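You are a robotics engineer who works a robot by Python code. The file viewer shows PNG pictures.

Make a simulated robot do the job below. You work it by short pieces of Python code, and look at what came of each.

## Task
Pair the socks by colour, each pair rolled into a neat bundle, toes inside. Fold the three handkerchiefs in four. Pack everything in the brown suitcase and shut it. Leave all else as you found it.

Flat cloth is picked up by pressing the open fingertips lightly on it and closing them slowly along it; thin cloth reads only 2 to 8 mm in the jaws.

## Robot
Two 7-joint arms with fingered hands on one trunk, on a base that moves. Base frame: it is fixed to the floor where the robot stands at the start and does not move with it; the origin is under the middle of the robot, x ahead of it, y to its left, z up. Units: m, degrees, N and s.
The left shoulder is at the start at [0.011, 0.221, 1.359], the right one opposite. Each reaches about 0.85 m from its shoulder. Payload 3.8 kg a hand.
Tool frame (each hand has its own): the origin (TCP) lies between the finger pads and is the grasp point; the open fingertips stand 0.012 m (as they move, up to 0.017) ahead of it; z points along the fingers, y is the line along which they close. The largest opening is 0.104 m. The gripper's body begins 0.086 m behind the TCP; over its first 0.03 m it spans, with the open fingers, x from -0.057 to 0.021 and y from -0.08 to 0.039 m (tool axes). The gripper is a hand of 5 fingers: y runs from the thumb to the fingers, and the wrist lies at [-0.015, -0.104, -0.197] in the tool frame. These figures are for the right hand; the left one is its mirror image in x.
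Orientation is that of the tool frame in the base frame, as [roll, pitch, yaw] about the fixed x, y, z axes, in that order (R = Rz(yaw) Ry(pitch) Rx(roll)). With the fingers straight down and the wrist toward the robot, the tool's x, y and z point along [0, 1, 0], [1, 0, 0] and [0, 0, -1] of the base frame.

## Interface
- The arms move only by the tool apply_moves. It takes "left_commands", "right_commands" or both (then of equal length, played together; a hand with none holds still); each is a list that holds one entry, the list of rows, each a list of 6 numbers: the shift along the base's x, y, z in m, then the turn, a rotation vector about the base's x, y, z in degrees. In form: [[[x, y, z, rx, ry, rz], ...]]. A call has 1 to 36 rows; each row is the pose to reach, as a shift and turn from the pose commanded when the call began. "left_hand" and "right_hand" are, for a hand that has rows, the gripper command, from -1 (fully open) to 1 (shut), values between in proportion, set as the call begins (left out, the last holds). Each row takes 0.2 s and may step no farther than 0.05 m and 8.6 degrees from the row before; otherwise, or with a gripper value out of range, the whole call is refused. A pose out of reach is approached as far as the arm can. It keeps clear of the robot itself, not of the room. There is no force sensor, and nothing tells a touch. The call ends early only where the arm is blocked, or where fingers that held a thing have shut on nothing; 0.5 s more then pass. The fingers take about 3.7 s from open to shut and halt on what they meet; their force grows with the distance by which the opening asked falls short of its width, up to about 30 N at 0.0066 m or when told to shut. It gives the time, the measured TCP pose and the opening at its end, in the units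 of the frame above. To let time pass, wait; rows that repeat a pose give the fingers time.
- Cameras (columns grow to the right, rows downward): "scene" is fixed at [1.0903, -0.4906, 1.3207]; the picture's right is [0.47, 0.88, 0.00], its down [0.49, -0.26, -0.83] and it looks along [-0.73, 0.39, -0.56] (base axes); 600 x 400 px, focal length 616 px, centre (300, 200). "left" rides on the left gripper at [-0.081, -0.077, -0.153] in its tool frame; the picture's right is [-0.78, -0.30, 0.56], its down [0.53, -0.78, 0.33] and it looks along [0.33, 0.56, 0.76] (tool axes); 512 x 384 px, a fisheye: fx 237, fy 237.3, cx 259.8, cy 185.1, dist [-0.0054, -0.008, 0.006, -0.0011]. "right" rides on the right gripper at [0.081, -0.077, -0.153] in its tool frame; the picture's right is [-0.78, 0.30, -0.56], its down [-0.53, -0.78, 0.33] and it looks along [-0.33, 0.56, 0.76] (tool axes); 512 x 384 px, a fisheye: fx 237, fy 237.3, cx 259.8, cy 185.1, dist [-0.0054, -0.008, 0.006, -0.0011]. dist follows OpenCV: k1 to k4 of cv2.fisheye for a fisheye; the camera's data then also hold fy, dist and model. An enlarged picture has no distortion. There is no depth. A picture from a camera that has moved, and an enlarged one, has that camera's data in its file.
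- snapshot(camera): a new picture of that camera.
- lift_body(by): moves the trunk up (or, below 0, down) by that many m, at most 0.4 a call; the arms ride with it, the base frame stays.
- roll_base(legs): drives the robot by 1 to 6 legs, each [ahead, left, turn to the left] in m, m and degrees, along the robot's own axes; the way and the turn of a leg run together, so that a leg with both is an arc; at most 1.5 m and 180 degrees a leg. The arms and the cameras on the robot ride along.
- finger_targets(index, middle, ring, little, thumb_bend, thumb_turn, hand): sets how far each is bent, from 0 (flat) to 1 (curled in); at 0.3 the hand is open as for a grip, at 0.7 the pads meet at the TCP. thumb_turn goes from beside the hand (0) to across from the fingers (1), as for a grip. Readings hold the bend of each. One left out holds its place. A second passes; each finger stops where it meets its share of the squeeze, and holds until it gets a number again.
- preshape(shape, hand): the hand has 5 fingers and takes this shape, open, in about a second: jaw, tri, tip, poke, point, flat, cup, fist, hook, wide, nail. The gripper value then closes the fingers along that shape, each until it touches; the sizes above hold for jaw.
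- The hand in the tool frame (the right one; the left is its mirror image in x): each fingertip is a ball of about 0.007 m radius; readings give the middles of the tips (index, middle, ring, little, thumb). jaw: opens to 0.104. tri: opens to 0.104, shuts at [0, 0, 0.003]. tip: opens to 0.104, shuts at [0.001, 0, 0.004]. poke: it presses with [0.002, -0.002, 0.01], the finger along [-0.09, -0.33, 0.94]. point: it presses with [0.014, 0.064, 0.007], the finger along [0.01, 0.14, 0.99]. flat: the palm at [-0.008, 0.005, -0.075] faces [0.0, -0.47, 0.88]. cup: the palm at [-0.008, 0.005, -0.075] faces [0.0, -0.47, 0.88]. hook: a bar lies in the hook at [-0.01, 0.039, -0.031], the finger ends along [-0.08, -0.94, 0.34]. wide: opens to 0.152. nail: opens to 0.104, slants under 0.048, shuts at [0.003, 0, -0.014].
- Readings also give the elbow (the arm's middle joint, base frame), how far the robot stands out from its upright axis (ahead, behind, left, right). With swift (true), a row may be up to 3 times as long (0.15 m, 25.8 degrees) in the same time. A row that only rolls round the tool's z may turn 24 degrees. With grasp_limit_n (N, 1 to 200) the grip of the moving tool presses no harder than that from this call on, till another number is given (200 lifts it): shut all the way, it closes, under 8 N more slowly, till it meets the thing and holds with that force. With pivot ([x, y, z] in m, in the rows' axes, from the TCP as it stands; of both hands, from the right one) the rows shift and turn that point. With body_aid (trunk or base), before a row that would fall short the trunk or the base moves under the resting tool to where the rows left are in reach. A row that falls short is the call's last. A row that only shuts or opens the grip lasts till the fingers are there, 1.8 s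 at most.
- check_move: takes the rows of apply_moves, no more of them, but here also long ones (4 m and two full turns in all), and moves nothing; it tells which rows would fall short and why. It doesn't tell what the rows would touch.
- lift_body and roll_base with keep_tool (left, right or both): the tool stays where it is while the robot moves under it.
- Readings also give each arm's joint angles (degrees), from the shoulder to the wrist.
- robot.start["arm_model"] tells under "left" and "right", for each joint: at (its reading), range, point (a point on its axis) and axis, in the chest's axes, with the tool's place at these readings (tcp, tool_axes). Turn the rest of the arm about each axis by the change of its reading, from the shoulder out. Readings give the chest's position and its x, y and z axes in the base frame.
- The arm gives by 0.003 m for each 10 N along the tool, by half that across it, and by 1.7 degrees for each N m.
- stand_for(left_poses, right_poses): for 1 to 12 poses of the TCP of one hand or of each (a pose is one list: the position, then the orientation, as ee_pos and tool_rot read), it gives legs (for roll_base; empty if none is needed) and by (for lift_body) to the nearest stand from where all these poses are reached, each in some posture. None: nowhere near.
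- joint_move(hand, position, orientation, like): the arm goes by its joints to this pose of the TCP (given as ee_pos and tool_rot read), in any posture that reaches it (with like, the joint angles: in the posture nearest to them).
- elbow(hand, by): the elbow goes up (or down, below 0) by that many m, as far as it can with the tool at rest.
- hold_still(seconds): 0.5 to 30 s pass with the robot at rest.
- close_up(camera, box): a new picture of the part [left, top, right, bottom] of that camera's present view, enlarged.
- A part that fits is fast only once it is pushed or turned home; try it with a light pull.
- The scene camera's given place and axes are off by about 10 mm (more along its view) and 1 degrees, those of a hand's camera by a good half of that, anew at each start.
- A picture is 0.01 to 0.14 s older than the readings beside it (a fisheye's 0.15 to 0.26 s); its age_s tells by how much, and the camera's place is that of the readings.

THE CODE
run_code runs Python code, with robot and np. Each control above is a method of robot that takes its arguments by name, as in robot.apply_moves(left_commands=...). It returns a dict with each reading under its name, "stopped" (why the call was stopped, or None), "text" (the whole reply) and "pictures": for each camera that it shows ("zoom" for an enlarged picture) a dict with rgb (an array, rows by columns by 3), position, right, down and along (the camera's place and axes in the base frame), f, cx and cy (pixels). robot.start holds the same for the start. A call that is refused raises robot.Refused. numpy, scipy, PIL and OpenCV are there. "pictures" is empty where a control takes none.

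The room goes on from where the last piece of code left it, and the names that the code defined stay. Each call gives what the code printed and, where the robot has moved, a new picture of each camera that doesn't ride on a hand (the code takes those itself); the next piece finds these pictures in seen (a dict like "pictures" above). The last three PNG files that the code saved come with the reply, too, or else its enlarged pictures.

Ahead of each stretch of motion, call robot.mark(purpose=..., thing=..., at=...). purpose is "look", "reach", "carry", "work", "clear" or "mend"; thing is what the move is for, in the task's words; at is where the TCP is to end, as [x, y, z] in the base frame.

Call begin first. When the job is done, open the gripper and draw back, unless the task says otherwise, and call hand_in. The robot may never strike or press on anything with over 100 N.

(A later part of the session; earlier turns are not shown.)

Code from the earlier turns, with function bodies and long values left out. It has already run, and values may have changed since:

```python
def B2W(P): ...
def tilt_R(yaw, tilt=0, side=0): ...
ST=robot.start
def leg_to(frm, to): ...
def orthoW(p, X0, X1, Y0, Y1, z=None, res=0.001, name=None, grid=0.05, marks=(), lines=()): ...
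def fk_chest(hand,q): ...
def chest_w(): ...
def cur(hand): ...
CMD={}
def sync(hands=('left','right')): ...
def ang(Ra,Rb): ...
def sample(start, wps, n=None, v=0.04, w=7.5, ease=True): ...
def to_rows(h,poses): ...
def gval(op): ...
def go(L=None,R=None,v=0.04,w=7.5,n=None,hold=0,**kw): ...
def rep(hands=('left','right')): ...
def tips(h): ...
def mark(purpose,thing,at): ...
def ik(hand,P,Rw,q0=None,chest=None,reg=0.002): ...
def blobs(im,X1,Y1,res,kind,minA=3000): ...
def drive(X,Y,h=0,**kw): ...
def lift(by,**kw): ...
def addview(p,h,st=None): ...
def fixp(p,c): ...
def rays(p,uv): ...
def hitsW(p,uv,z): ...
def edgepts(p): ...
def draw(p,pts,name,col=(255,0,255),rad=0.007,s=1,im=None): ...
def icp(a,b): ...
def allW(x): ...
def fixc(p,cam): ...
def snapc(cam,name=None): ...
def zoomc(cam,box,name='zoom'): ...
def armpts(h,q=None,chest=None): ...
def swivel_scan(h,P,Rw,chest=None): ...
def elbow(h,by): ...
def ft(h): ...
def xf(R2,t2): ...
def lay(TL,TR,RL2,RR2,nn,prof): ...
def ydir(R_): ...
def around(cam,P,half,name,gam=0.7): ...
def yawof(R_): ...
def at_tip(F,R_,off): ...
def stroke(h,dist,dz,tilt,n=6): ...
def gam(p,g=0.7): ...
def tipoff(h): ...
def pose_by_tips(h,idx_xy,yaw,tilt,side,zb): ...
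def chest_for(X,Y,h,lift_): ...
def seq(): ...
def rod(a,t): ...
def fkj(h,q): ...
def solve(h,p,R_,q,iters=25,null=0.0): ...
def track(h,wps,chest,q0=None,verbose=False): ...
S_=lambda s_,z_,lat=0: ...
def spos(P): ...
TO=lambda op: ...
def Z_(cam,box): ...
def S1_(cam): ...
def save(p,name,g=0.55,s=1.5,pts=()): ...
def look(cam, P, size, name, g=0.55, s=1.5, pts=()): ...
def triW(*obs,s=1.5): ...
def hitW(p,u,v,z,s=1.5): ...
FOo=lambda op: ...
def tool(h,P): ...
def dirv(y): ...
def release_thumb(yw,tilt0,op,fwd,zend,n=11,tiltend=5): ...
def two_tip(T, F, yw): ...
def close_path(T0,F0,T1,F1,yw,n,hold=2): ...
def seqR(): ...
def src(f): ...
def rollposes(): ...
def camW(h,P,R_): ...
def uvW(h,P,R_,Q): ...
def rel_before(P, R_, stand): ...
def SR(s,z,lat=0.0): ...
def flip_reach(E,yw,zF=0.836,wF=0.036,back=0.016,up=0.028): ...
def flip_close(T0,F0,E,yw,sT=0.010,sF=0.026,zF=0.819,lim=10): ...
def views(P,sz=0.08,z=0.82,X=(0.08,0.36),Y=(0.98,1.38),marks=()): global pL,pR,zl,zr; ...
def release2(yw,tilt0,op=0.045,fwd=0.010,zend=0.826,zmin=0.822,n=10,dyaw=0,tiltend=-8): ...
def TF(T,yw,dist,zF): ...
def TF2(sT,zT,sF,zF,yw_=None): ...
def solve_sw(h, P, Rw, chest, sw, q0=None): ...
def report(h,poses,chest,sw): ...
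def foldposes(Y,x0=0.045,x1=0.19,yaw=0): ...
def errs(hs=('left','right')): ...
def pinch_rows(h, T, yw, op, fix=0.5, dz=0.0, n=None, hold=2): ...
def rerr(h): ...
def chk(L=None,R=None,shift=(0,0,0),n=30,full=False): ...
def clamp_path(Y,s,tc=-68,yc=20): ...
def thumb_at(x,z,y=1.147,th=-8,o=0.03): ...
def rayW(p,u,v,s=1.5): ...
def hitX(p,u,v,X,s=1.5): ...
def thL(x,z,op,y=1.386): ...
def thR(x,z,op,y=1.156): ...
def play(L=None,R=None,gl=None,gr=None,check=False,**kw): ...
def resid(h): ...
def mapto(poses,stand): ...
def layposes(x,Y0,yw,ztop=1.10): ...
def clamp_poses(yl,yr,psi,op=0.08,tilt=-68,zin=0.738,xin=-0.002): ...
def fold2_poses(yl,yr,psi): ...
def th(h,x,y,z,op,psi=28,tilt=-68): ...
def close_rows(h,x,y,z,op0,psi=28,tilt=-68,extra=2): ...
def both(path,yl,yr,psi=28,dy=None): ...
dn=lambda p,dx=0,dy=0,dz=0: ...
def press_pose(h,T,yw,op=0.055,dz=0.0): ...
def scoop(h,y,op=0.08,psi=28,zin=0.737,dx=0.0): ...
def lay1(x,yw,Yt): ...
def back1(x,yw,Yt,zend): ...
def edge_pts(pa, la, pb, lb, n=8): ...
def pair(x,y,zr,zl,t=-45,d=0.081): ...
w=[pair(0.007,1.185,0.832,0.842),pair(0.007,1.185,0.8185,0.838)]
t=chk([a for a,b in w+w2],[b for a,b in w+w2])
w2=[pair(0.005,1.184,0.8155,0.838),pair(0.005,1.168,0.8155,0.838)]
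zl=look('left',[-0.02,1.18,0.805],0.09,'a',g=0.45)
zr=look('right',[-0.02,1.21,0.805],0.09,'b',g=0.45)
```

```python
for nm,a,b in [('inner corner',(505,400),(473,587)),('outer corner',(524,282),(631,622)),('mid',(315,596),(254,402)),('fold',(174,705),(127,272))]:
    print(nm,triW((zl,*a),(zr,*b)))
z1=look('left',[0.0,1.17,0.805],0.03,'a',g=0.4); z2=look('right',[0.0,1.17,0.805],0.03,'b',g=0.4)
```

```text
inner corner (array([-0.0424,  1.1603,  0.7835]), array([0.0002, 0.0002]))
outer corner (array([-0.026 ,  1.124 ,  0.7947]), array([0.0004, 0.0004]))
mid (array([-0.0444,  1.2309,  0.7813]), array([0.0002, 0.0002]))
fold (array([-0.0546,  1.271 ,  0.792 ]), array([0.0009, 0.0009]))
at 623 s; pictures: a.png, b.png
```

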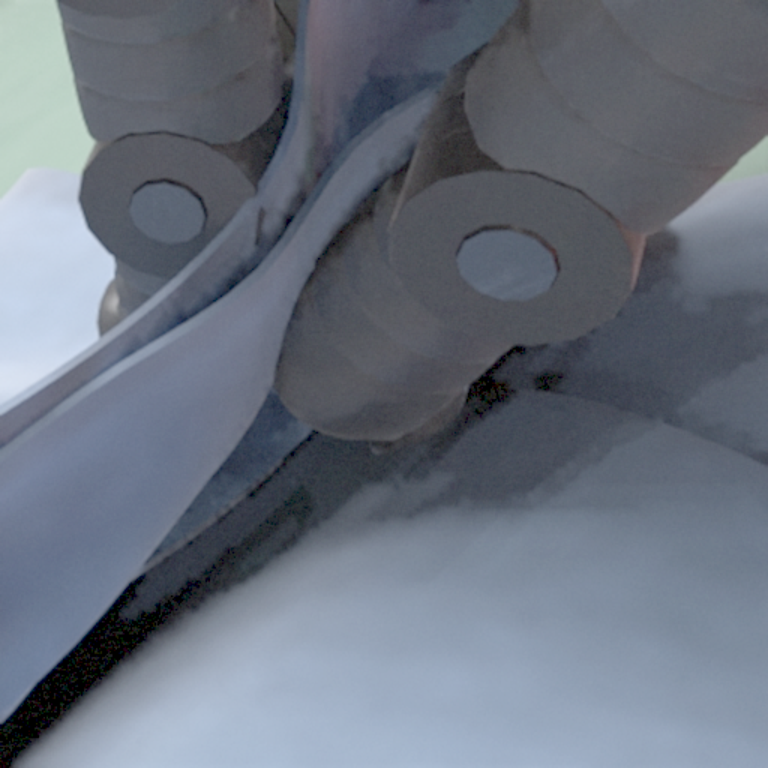

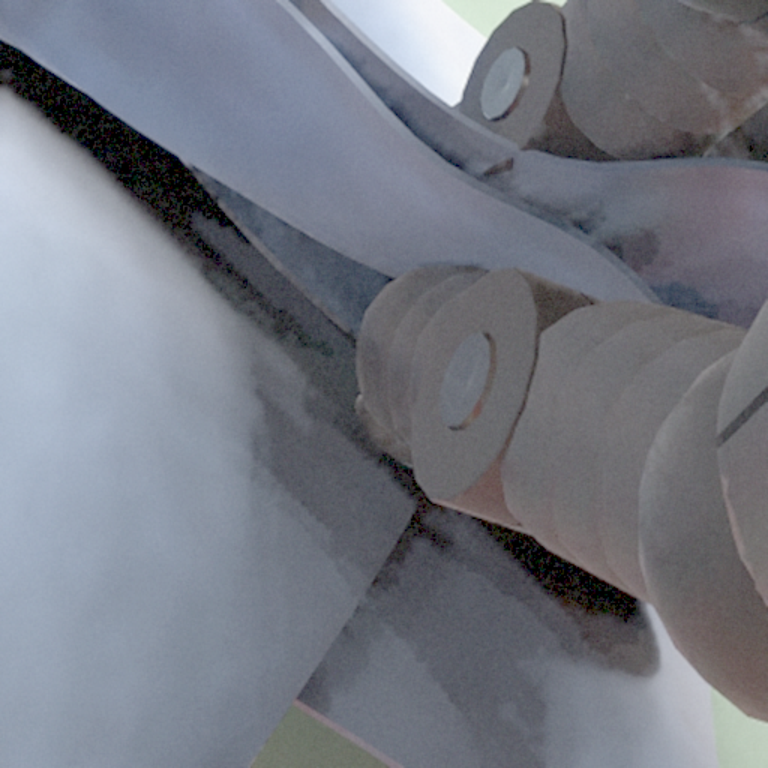

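```python
yl,yr=1.274,1.194
re=[(0.0,0.87,-42),(-0.01,0.95,-36),(-0.045,1.012,-32),(-0.04,1.008,-32),(0.03,1.003,-32),(0.08,0.975,-30),(0.13,0.915,-28),(0.18,0.86,-26),(0.205,0.830,-25)]
L,R=both(re,yl,yr); L=[dn(p,0,0,0.003) for p in L]; R=[dn(p,0,0,-0.003) for p in R]
t=chk(L,R,n=36); print(t)
if t.startswith('every'):
    mark('mend','blue handkerchief',R[-1][0])
    r=go(L[:6],R[:6],v=0.018,w=5)
    zl=look('left',[0.0,1.21,0.80],0.1,'a',g=0.45); zr=look('right',[0.0,1.21,0.80],0.1,'b',g=0.45)
```

```text
every row is in reach
t627.9 left [0.0797 1.2714 0.9786] err [-0.0003 -0.0026  0.0006] 0.5 deg open 0.0 q [75.6, 50.6, -85.8, 110.5, 17.9, -33.7, 64.9]
t627.9 right [0.0793 1.1947 0.972 ] err [-0.0007  0.0007  0.    ] 0.1 deg open 0.0 q [25.0, 13.4, -25.6, 110.4, 15.2, -54.8, 8.0]
at 628 s; pictures: scene, a.png, b.png
```

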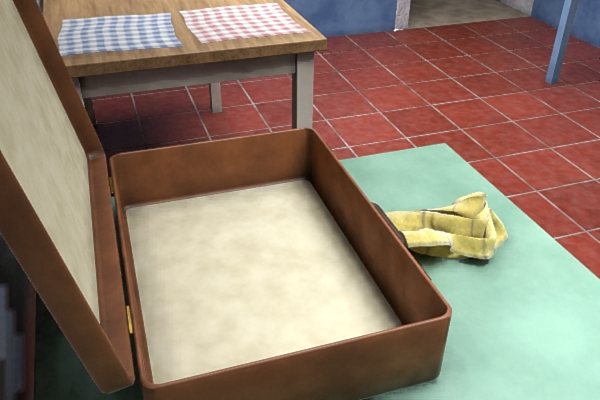

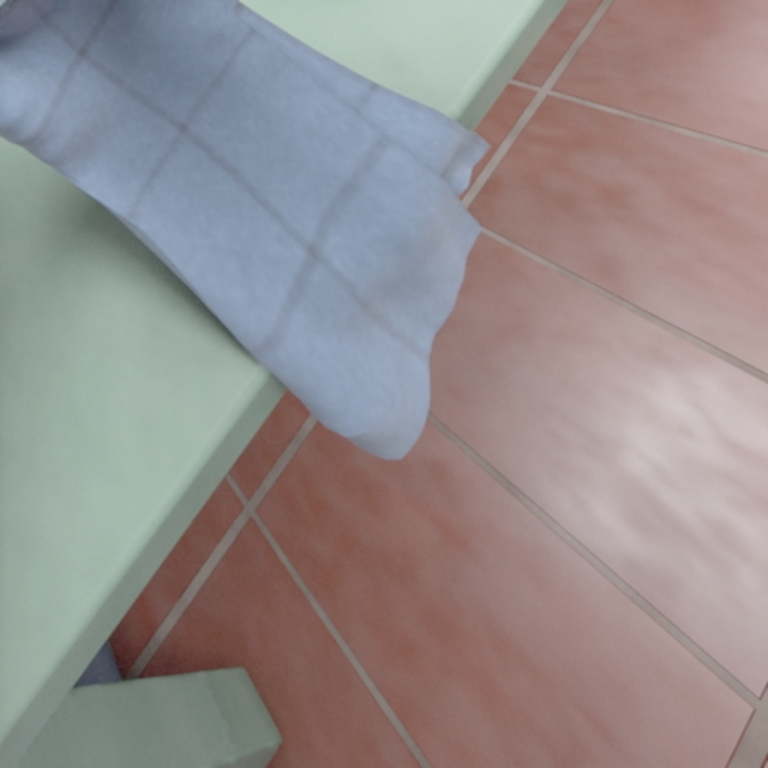

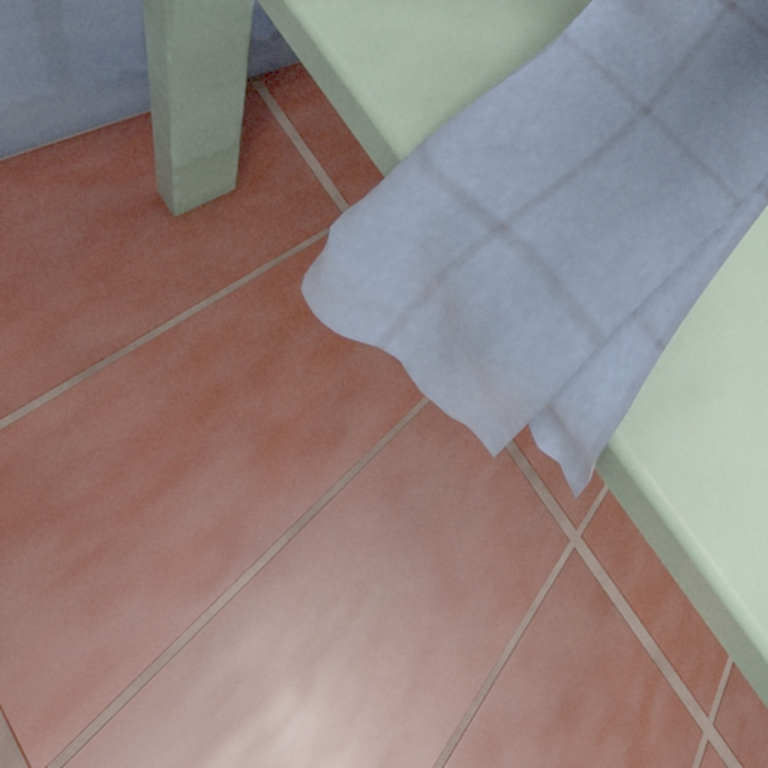

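```python
for nm,a,b in [('inner corner',(482,229),(494,458)),('outer corner',(490,146),(577,497)),('q3 mid',(316,251),(499,229)),('q3 inner',(386,137),(605,342)),('q3 outer',(378,86),(663,350)),('q3 fold',(258,355),(420,147)),('c',(184,128),(647,110))]:
    print(nm,triW((zl,*a),(zr,*b)))
```

```text
inner corner (array([-0.0275,  1.1592,  0.7361]), array([0.001, 0.001]))
outer corner (array([-0.0189,  1.1226,  0.754 ]), array([0.0014, 0.0014]))
q3 mid (array([-0.0071,  1.2305,  0.8066]), array([0.0005, 0.0005]))
q3 inner (array([-0.0006,  1.1615,  0.8015]), array([0., 0.]))
q3 outer (array([0.0111, 1.1389, 0.8071]), array([0.0002, 0.0002]))
q3 fold (array([-0.0107,  1.283 ,  0.8031]), array([0.0002, 0.0002]))
c (array([0.0466, 1.2264, 0.8505]), array([0.0001, 0.0001]))
at 628 s; pictures: none, as the robot has not moved
```

```python
re2=[(0.125,0.92,-28),(0.172,0.86,-25),(0.194,0.829,-23)]
L,R=both(re2,yl,yr); L=[dn(p,0,0,0.003) for p in L]; R=[dn(p,0,0,-0.002) for p in R]
L2,R2=both([(0.235,0.832,-22),(0.258,0.845,-22),(0.255,0.885,-22)],yl,yr,dy=[0.004,0.01,0.015]); L2=[dn(p,0,0,0.003) for p in L2]
t=chk(L+L2,R+R2,n=36); print(t)
if t.startswith('every'):
    r=go(L,R,v=0.018,w=5)
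    r=play([CMD['left']]*2,[CMD['right']]*2,gl=gval(0.024),gr=gval(0.024))
    r=go(L2,R2,v=0.015,w=5)
    pL=S1_('left'); pR=S1_('right')
    save(pL,'c',0.5,1.5)
    orthoW(gam(pL,0.5),-0.08,0.28,1.06,1.38,z=0.805,res=0.0005,name='a',grid=0.025)
    orthoW(gam(pR,0.5),-0.08,0.28,1.06,1.38,z=0.805,res=0.0005,name='b',grid=0.025)
```

```text
every row is in reach
t631.0 left [0.1946 1.2711 0.8333] err [ 0.0006 -0.0029  0.0013] 0.3 deg open 0.0 q [76.9, 23.9, -101.5, 60.1, 30.8, -9.8, 58.0]
t631.0 right [0.1935 1.1957 0.8274] err [-0.0005  0.0017  0.0004] 0.3 deg open 0.0 q [44.8, 9.8, -38.5, 60.7, 29.2, -29.9, 0.8]
t632.9 left [0.1941 1.2738 0.8314] err [ 0.0001 -0.0002 -0.0006] 0.1 deg open 0.0235 q [76.6, 24.1, -101.3, 60.3, 30.3, -10.2, 58.0]
t632.9 right [0.1943 1.194  0.8266] err [ 0.0003  0.     -0.0004] 0.4 deg open 0.0241 q [44.8, 10.0, -38.6, 60.6, 29.2, -29.7, 0.8]
t635.1 left [0.2548 1.289  0.8875] err [-0.0002  0.     -0.0005] 0.2 deg open 0.0235 q [94.1, 8.3, -139.3, 39.9, 31.8, 8.0, 95.0]
t635.1 right [0.2545 1.1789 0.8835] err [-0.0005 -0.0001 -0.0015] 0.2 deg open 0.0241 q [60.6, 6.5, -40.6, 42.5, 45.6, -30.8, -11.2]
at 635 s; pictures: scene, c.png, a.png, b.png
```

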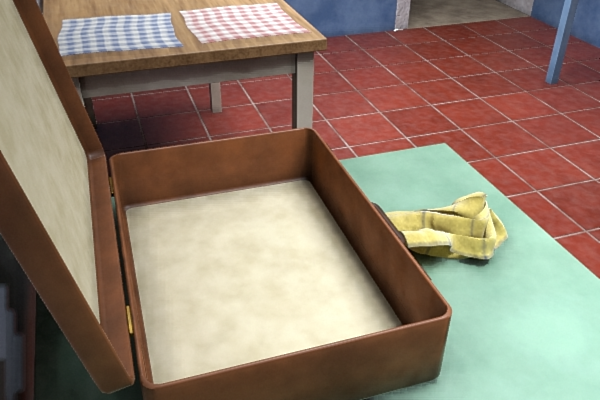

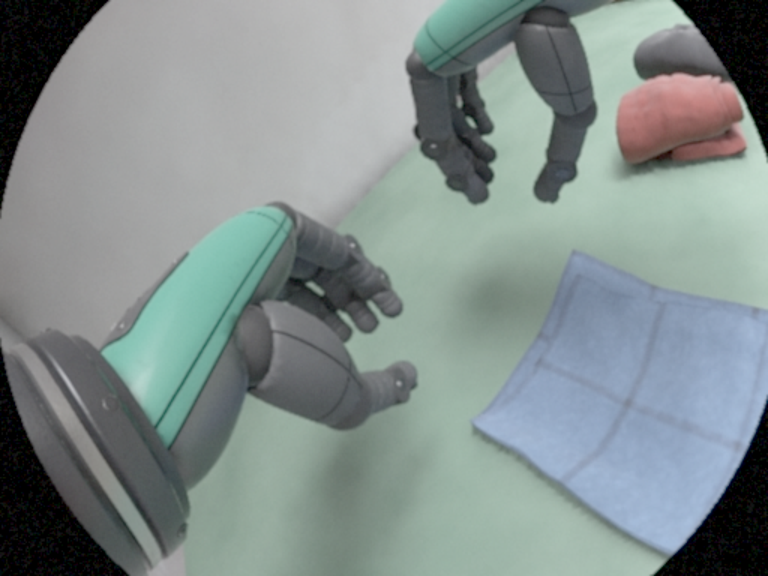

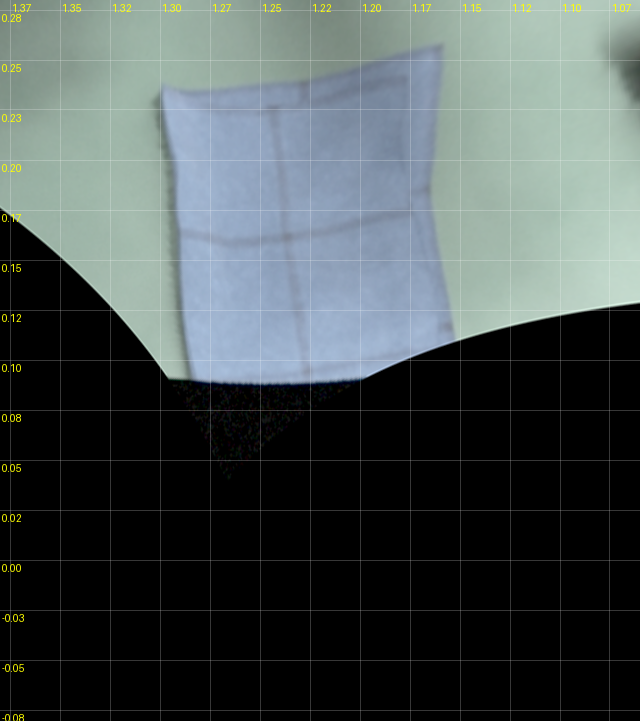

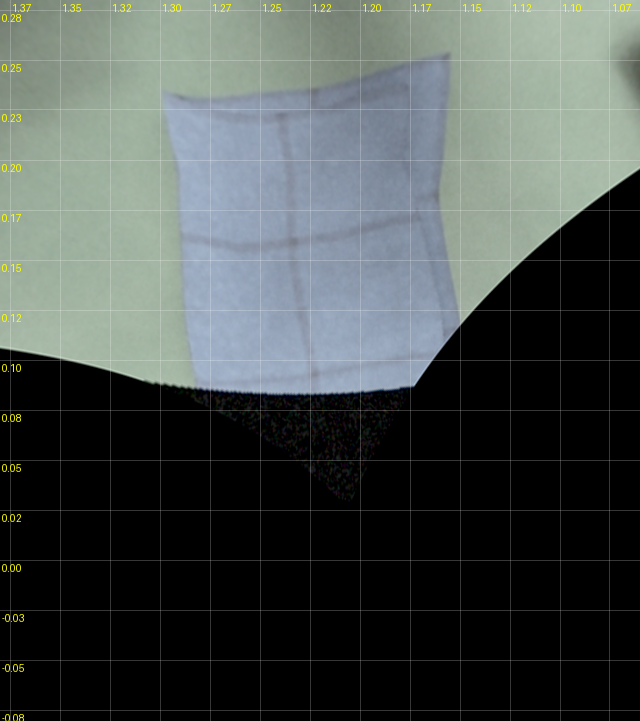

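```python
ofs=lambda h: np.array(ST[h+'_fingertips'])[:2].mean(0)
Rp=tilt_R(25,14); o=ofs('right')
wl=[(np.array([0.10,1.33,0.90]),tilt_R(-25,-30)),(np.array([-0.075,1.335,0.88]),tilt_R(-25,-48))]
wr=[at_tip([0.12,1.18,0.87],tilt_R(26,-5),o),at_tip([0.028,1.18,0.835],Rp,o)]
t=chk(wl,wr+[at_tip([0.028,1.18,0.803],Rp,o),at_tip([0.028,1.15,0.803],Rp,o)]); print(t)
if t.startswith('every'):
    mark('mend','blue handkerchief',wr[-1][0])
    r=go(wl,wr,v=0.035,gl=gval(0.08)); print(ST['stands out'],B2W(ST['left_elbow']))
    pL=S1_('left'); pR=S1_('right')
    save(pL,'c',0.5,1.5)
    orthoW(gam(pL,0.5),-0.08,0.28,1.06,1.38,z=0.805,res=0.0005,name='a',grid=0.025)
    orthoW(gam(pR,0.5),-0.08,0.28,1.06,1.38,z=0.805,res=0.0005,name='b',grid=0.025)
```

```text
every row is in reach
t637.9 left [-0.0751  1.3352  0.8803] err [-0.0001  0.0002  0.0003] 0.2 deg open 0.08 q [36.0, 69.8, -84.0, 125.9, -69.8, -43.4, 122.2]
t637.9 right [0.0111 1.1752 0.843 ] err [-0.0003  0.0001 -0.0006] 0.4 deg open 0.0241 q [42.9, 19.3, -46.6, 92.4, 31.5, -84.4, 22.2]
[0.58, 0.37, 0.55, 0.37] [-0.4055  1.6906  1.096 ]
at 638 s; pictures: scene, c.png, a.png, b.png
```

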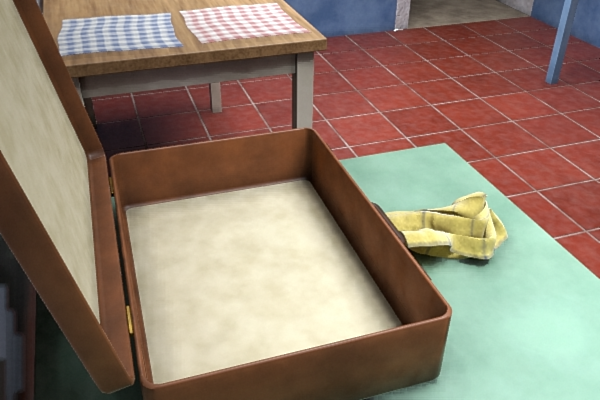

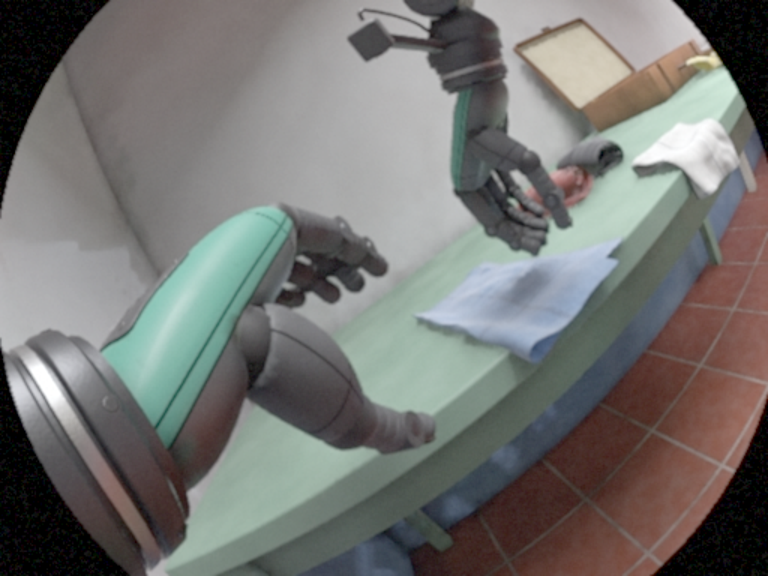

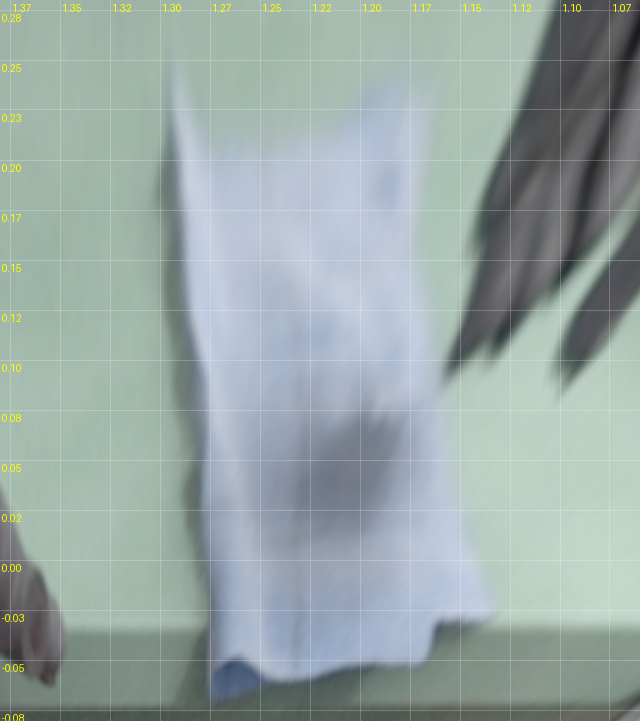

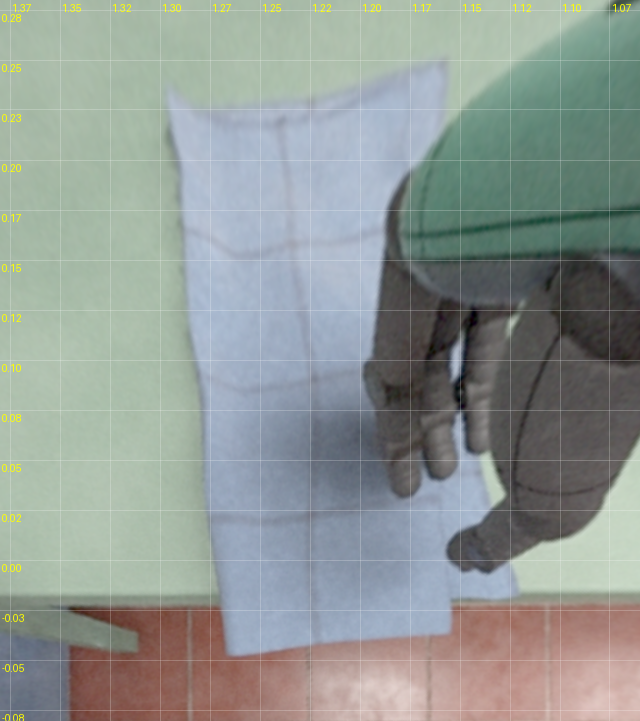

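```python
wr=[at_tip([0.022,1.196,0.812],Rp,o),at_tip([0.022,1.196,0.8035],Rp,o)]
r=go(None,wr,v=0.01); errs(['right'])
r=go(None,[at_tip([0.022,1.169,0.8030],Rp,o)],v=0.006); errs(['right'])
pL=S1_('left'); pR=S1_('right')
orthoW(gam(pR,0.5),-0.08,0.28,1.06,1.38,z=0.805,res=0.0005,name='b',grid=0.025)
zl=look('left',[0.0,1.19,0.80],0.09,'a',g=0.45)
```

```text
t639.4 right [0.0054 1.1915 0.8123] err [-0.      0.0004  0.0002] 0.3 deg open 0.0241 q [41.1, 17.2, -48.7, 89.4, 28.6, -80.5, 23.2]
right z cmd 0.8121 meas 0.8123 tips z [0.8041 0.8036 0.8074 0.819  0.8137] tool [[0.0061, 0.0179, 0.004], [-0.011, 0.0185, 0.0044], [0.0, -0.0213, 0.0038]]
t640.9 right [0.0052 1.1646 0.8127] err [-0.0003  0.0005  0.0011] 0.3 deg open 0.0249 q [39.5, 21.0, -46.9, 92.1, 30.5, -80.1, 21.4]
right z cmd 0.8116 meas 0.8127 tips z [0.8044 0.8041 0.8079 0.8194 0.8141] tool [[0.0057, 0.0188, 0.0039], [-0.011, 0.0185, 0.0044], [0.0, -0.0213, 0.0038]]
at 641 s; pictures: scene, b.png, a.png
```

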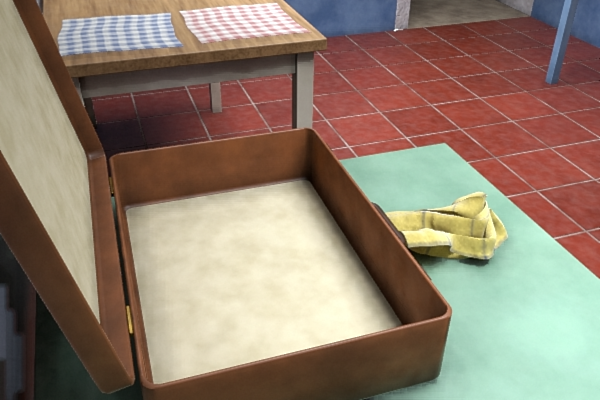

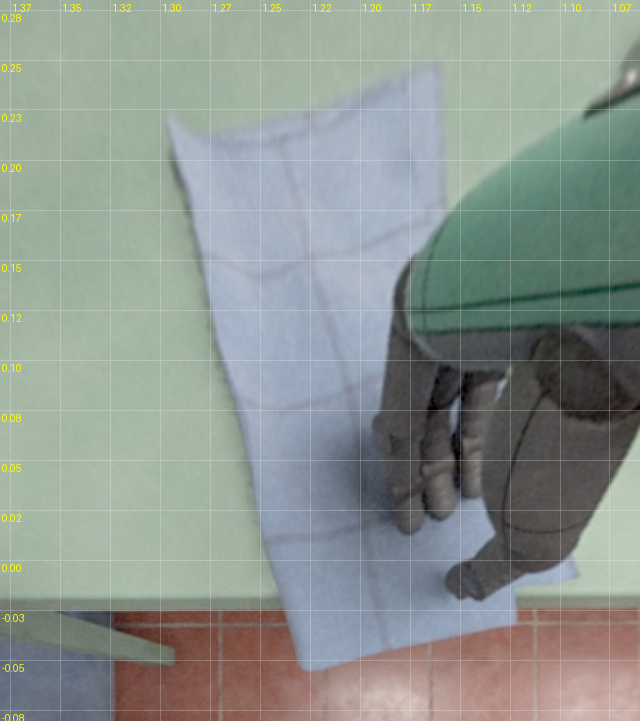

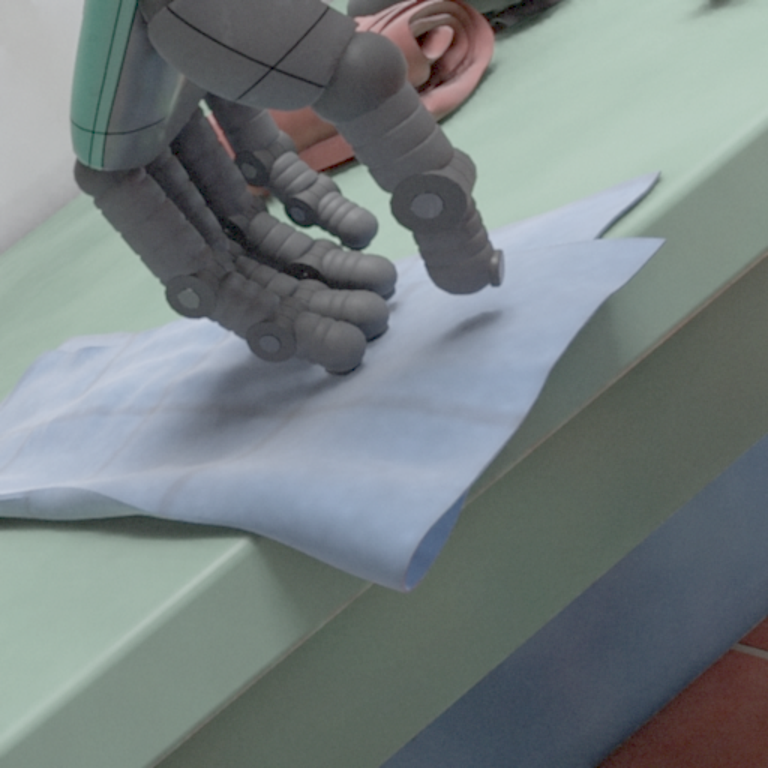

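```python
wr=[at_tip([0.012,1.190,0.8030],Rp,o),at_tip([-0.004,1.198,0.8030],Rp,o)]
up_=[at_tip([-0.006,1.198,0.822],Rp,o),(np.array([-0.07,1.17,0.85]),tilt_R(28,-25)),(np.array([-0.085,1.15,0.825]),tilt_R(28,-55))]
t=chk(None,wr+up_); print(t)
if t.startswith('every'):
    r=go(None,wr,v=0.008); errs(['right'])
    pR=S1_('right'); orthoW(gam(pR,0.5),-0.08,0.28,1.06,1.38,z=0.805,res=0.0005,name='c',grid=0.025)
    zl=look('left',[-0.02,1.19,0.785],0.09,'a',g=0.45)
```

```text
every row is in reach
t642.9 right [-0.0193  1.1926  0.813 ] err [ 0.0012 -0.0005  0.0014] 0.4 deg open 0.0249 q [38.0, 18.9, -49.1, 95.4, 27.1, -82.4, 25.7]
right z cmd 0.8116 meas 0.8130 tips z [0.8041 0.8044 0.8082 0.8198 0.8144] tool [[0.0059, 0.0201, 0.0042], [-0.011, 0.0185, 0.0044], [0.0, -0.0213, 0.0038]]
at 643 s; pictures: scene, c.png, a.png
```

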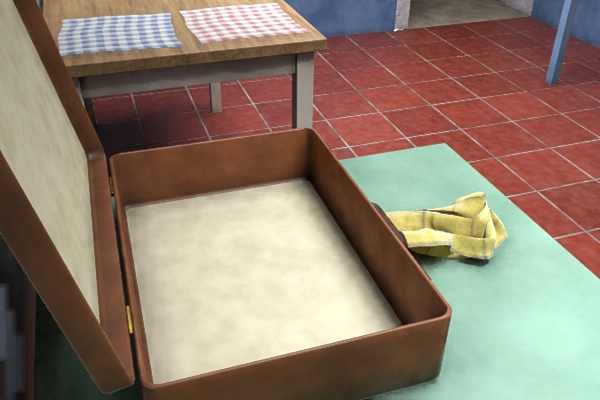

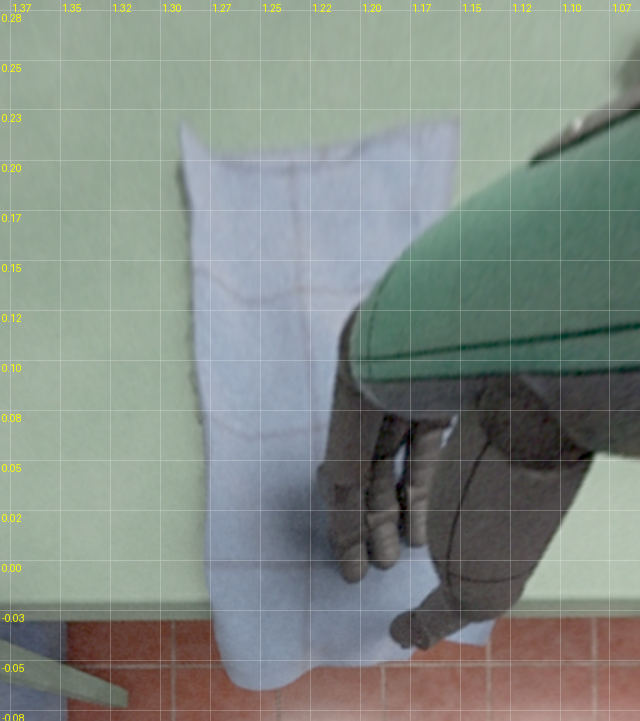

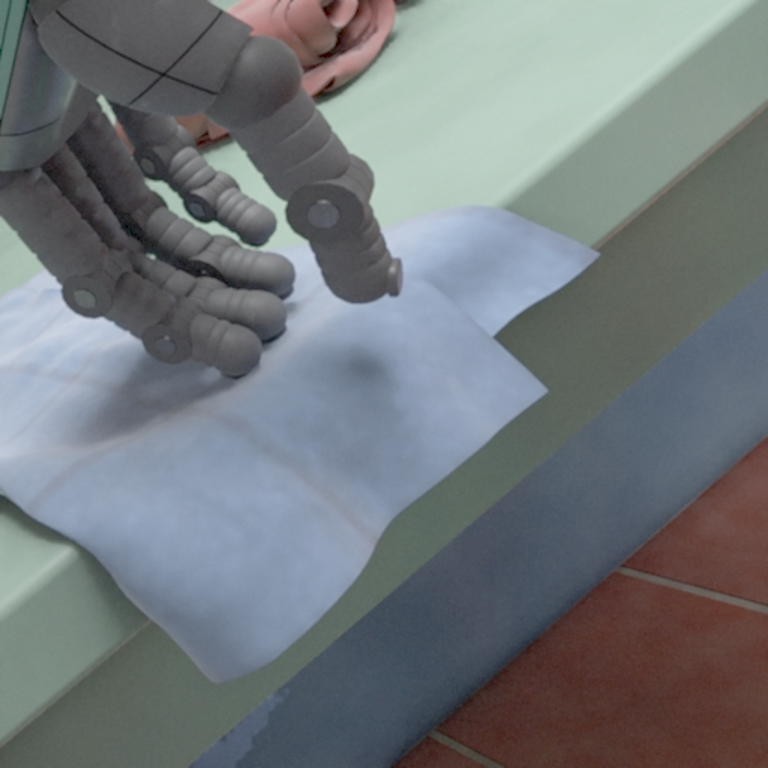

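```python
up_=[at_tip([-0.006,1.198,0.825],Rp,o),(np.array([-0.07,1.18,0.845]),tilt_R(26,-25)),(np.array([-0.08,1.165,0.805]),tilt_R(24,-62))]
wl=[(np.array([-0.08,1.315,0.83]),tilt_R(-26,-58))]
t=chk(wl,up_); print(t)
if t.startswith('every'):
    mark('mend','blue handkerchief',up_[-1][0])
    r=go(wl,up_,v=0.025,gr=gval(0.075)); print(ST['stands out'])
    zl=look('left',[-0.025,1.165,0.77],0.06,'a',g=0.45); zr=look('right',[-0.025,1.185,0.77],0.06,'b',g=0.45)
```

```text
every row is in reach
t646.4 left [-0.0801  1.3154  0.8296] err [-0.0001  0.0004 -0.0004] 0.3 deg open 0.08 q [33.1, 58.5, -89.9, 110.0, -91.3, -54.8, 136.9]
t646.4 right [-0.0803  1.1651  0.804 ] err [-0.0003  0.0001 -0.001 ] 0.2 deg open 0.0751 q [3.7, 39.2, -58.9, 100.7, -109.9, -47.1, 134.5]
[0.46, 0.37, 0.52, 0.46]
at 646 s; pictures: scene, a.png, b.png
```

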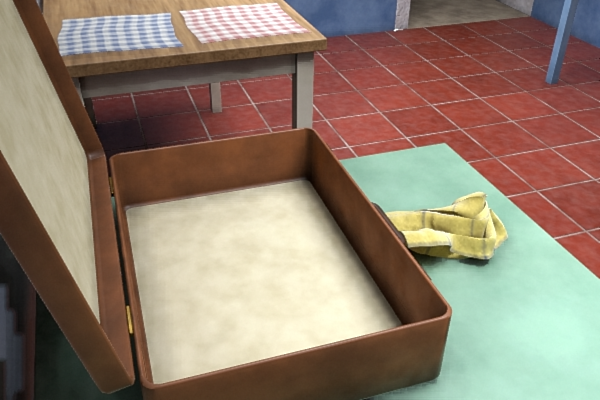

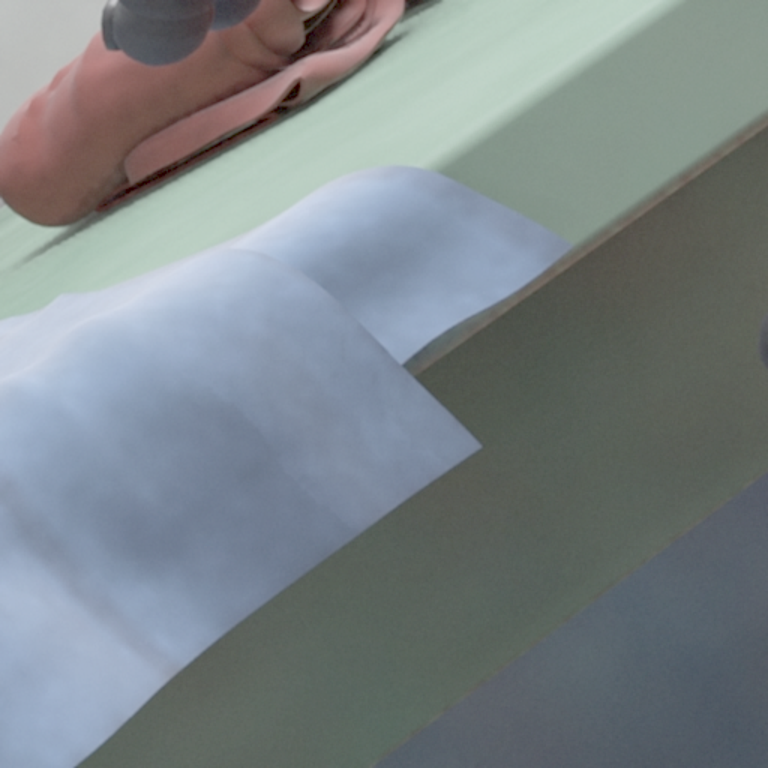

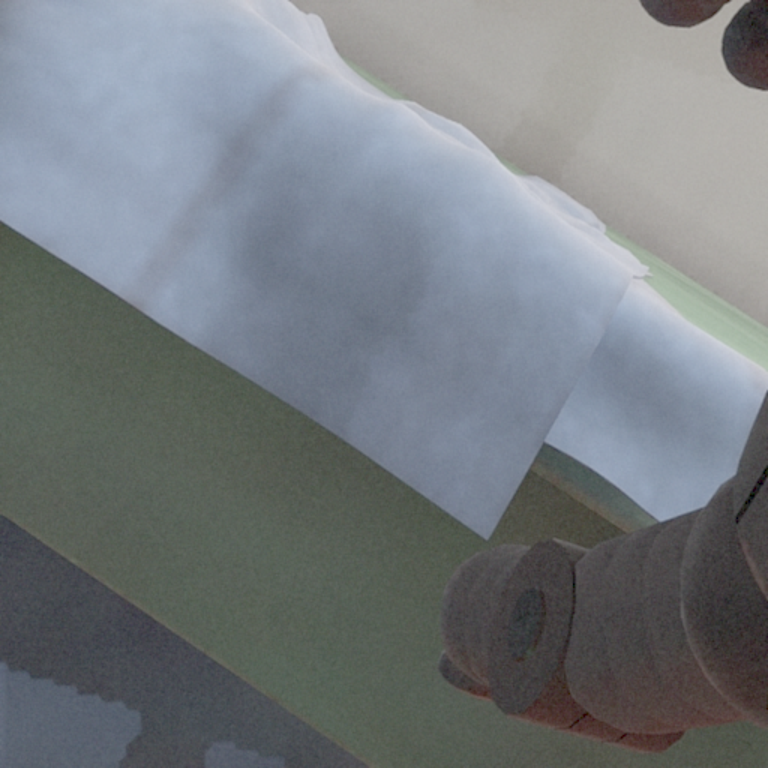

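```python
print('top corner',triW((zl,482,447),(zr,488,540)))
print('top mid',triW((zl,175,676),(zr,133,305)))
print('crossing',triW((zl,402,365),(zr,545,441)))
for x in (-0.024,-0.028,-0.032): print(x,'bottom end',hitX(zl,402,365,x),hitX(zr,545,441,x),hitX(zl,570,246,x),hitX(zr,657,520,x))
print('table lower edge',hitX(zl,416,374,-0.016),hitX(zr,537,466,-0.016))
ft('right')
```

```text
top corner (array([-0.0316,  1.1591,  0.7551]), array([0.0009, 0.0009]))
top mid (array([-0.0374,  1.2271,  0.7567]), array([0.0014, 0.0014]))
crossing (array([-0.0268,  1.1592,  0.7721]), array([0.001, 0.001]))
-0.024 bottom end [-0.024   1.1575  0.7703] [-0.024   1.1589  0.7726] [-0.024   1.1193  0.7704] [-0.024   1.1364  0.7715]
-0.028 bottom end [-0.028   1.1601  0.7715] [-0.028   1.159   0.7732] [-0.028   1.1225  0.7716] [-0.028   1.137   0.7722]
-0.032 bottom end [-0.032   1.1628  0.7727] [-0.032   1.1592  0.7738] [-0.032   1.1258  0.7728] [-0.032   1.1375  0.7728]
table lower edge [-0.016   1.1509  0.7652] [-0.016   1.1575  0.7671]
right tips [[0.0057, 0.0455, 0.0045], [-0.0119, 0.0449, 0.0031], [-0.0282, 0.0451, 0.0004], [-0.0431, 0.0472, -0.0143], [0.0001, -0.0464, 0.003]] [0.41, 0.41, 0.41, 0.41, 0.41, 0.99] z [0.8421 0.8421 0.8435 0.8522 0.7616]
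at 646 s; pictures: none, as the robot has not moved
```

```python
T=lambda x,z,y=1.174,op=0.075: th('right',x,y,z,op,16,-68)
app=[T(-0.055,0.740,1.170),T(-0.022,0.740)]
sc=[T(-0.022,0.755),T(-0.036,0.760),T(-0.044,0.770),T(-0.048,0.782)]
t=chk(None,app+sc); print(t)
if t.startswith('every'):
    r=go(None,app,v=0.015,w=5); print(tips('right').round(3))
    r=go(None,sc,v=0.007)
    zl=look('left',[-0.035,1.165,0.785],0.04,'a',g=0.45); zr=look('right',[-0.035,1.18,0.785],0.04,'b',g=0.45)
```

```text
every row is in reach
t648.2 right [-0.0078  1.178   0.7825] err [ 0.0005  0.     -0.0008] 0.2 deg open 0.0751 q [12.7, 24.6, -59.5, 79.2, -113.8, -54.6, 139.5]
[[ 0.011  1.189  0.823]
 [ 0.014  1.172  0.823]
 [ 0.017  1.156  0.824]
 [ 0.008  1.138  0.832]
 [-0.022  1.174  0.738]]
t650.5 right [-0.0343  1.1774  0.8241] err [ 0.     -0.0006 -0.0012] 0.3 deg open 0.0751 q [7.4, 29.8, -57.1, 93.7, -109.8, -51.8, 130.7]
at 650 s; pictures: scene, a.png, b.png
```

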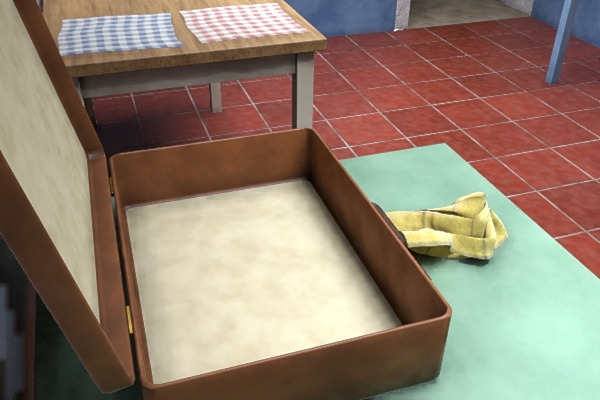

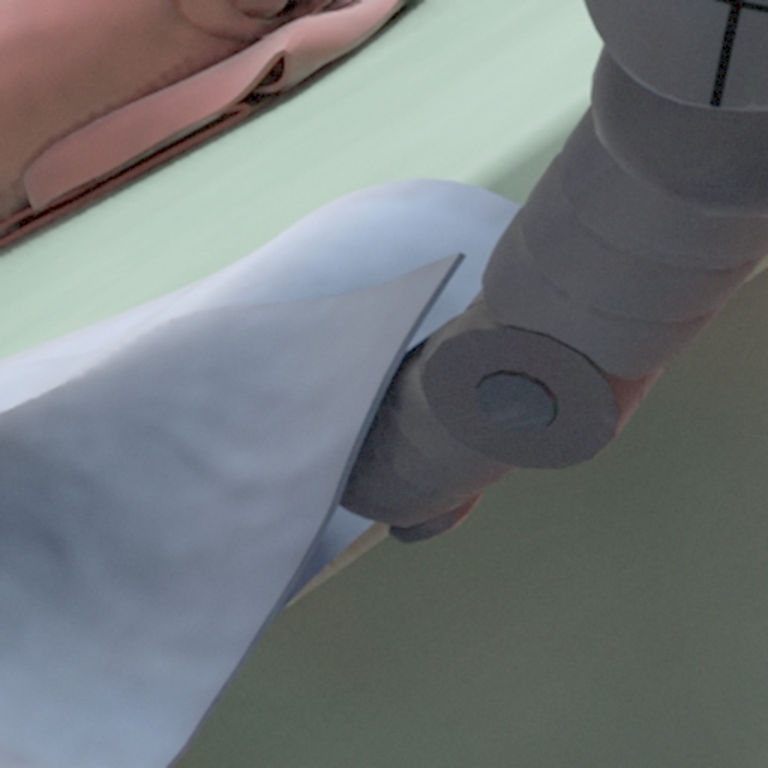

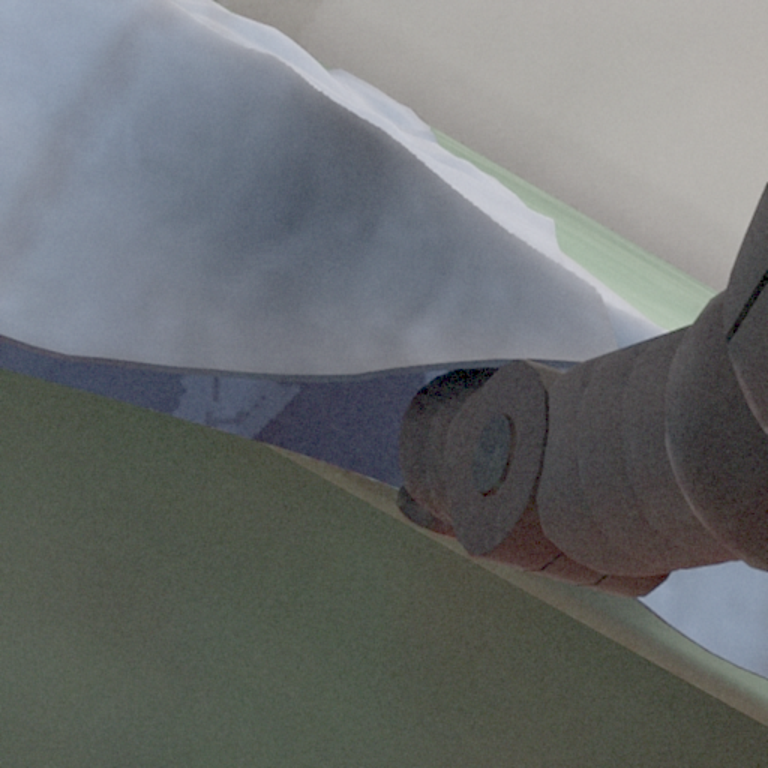

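```python
r=play(None,close_rows('right',-0.046,1.174,0.785,0.075,16,extra=1),gr=1,grasp_limit_n=12); ft('right')
z0=look('left',[-0.035,1.165,0.79],0.05,'c',g=0.45)
w=[T(-0.050,0.800,1.170,0),T(-0.052,0.812,1.158,0),T(-0.050,0.808,1.140,0)]
r=go(None,w,v=0.007)
zl=look('left',[-0.0,1.165,0.80],0.09,'a',g=0.45); zr=look('right',[-0.02,1.20,0.79],0.08,'b',g=0.45)
```

```text
t653.8 right [-0.0461  1.1738  0.7931] err [-0.0003 -0.0003 -0.0004] 0.2 deg open 0.0 q [7.6, 28.6, -59.7, 87.6, -113.1, -56.1, 135.4]
right tips [[0.0064, 0.0041, 0.0053], [-0.0113, 0.0006, 0.0048], [-0.028, -0.0004, 0.0007], [-0.0431, 0.0016, -0.0128], [-0.0016, -0.0079, 0.0043]] [0.69, 0.71, 0.72, 0.72, 0.7, 1.0] z [0.7949 0.7918 0.7924 0.7993 0.7842]
t656.3 right [-0.0502  1.1399  0.8158] err [-0.0004 -0.0002 -0.0007] 0.2 deg open 0.0 q [4.2, 35.5, -56.1, 95.8, -111.7, -54.1, 135.2]
at 656 s; pictures: scene, c.png, a.png, b.png
```

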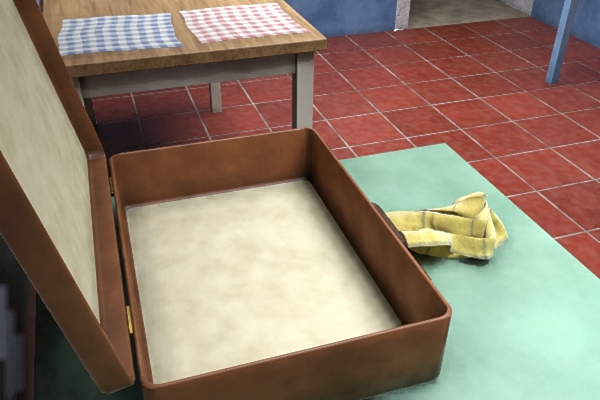

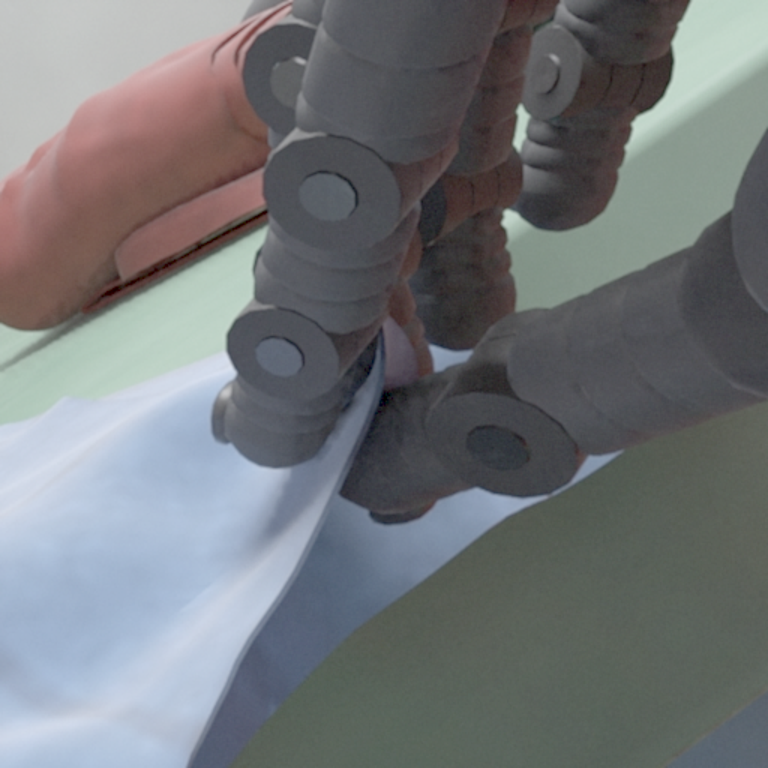

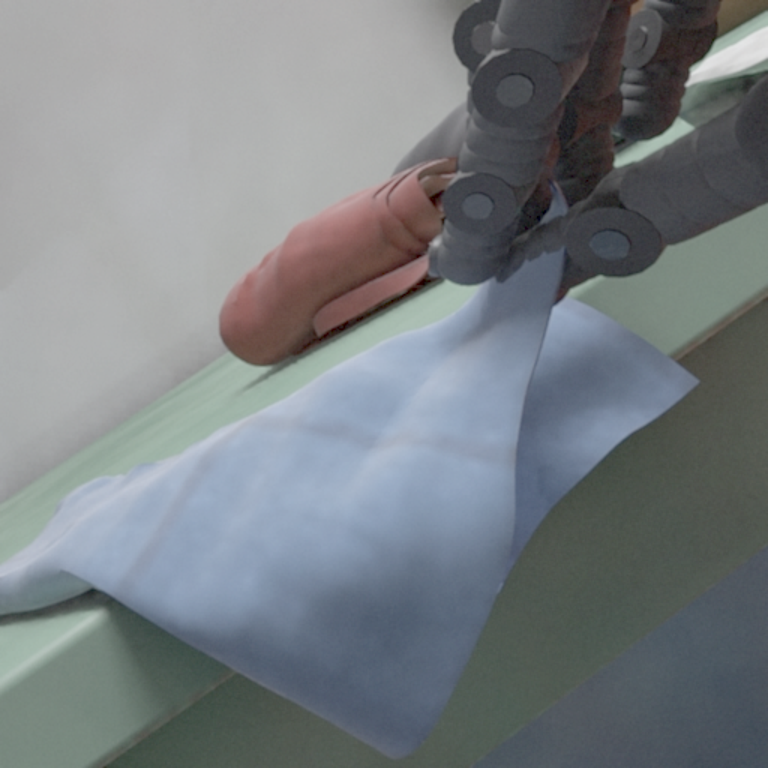

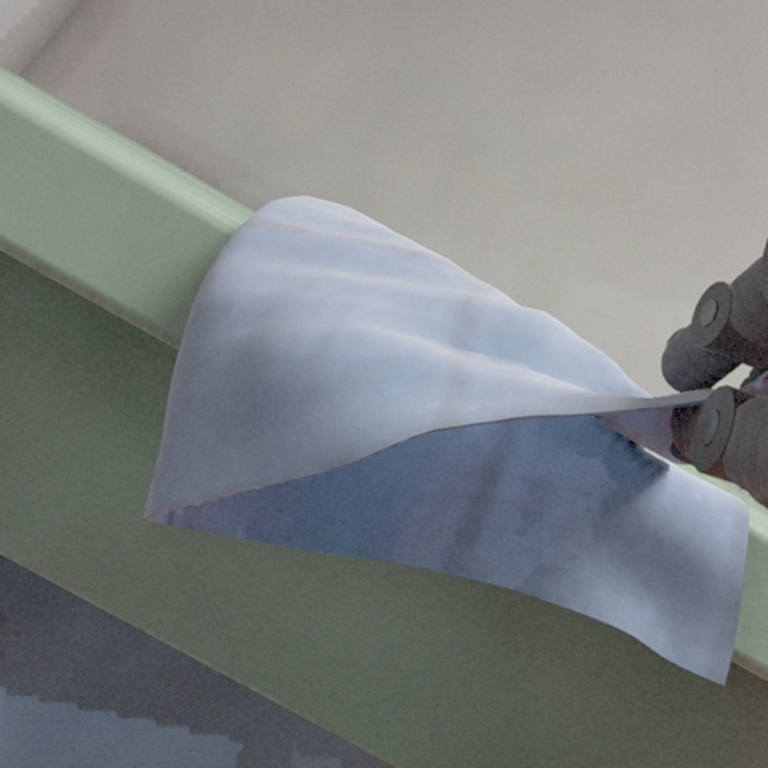

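```python
print('bottom corner',triW((zl,699,381),(zr,724,685)))
print('crease end',triW((zl,405,757),(zr,146,517)))
print('top line end',triW((zl,516,462),(zr,440,430)))
print('bottom line end',triW((zl,545,520),(zr,447,573)))
pL=S1_('left'); save(pL,'a',0.5,1.5); pR=S1_('right'); save(pR,'b',0.5,1.5)
```

```text
bottom corner (array([-0.0163,  1.099 ,  0.7598]), array([0.0009, 0.0009]))
crease end (array([-0.0405,  1.2273,  0.7396]), array([0.0011, 0.0011]))
top line end (array([-0.066 ,  1.1848,  0.7844]), array([0.0009, 0.0009]))
bottom line end (array([-0.0396,  1.1695,  0.7599]), array([0.0016, 0.0016]))
at 656 s; pictures: a.png, b.png
```

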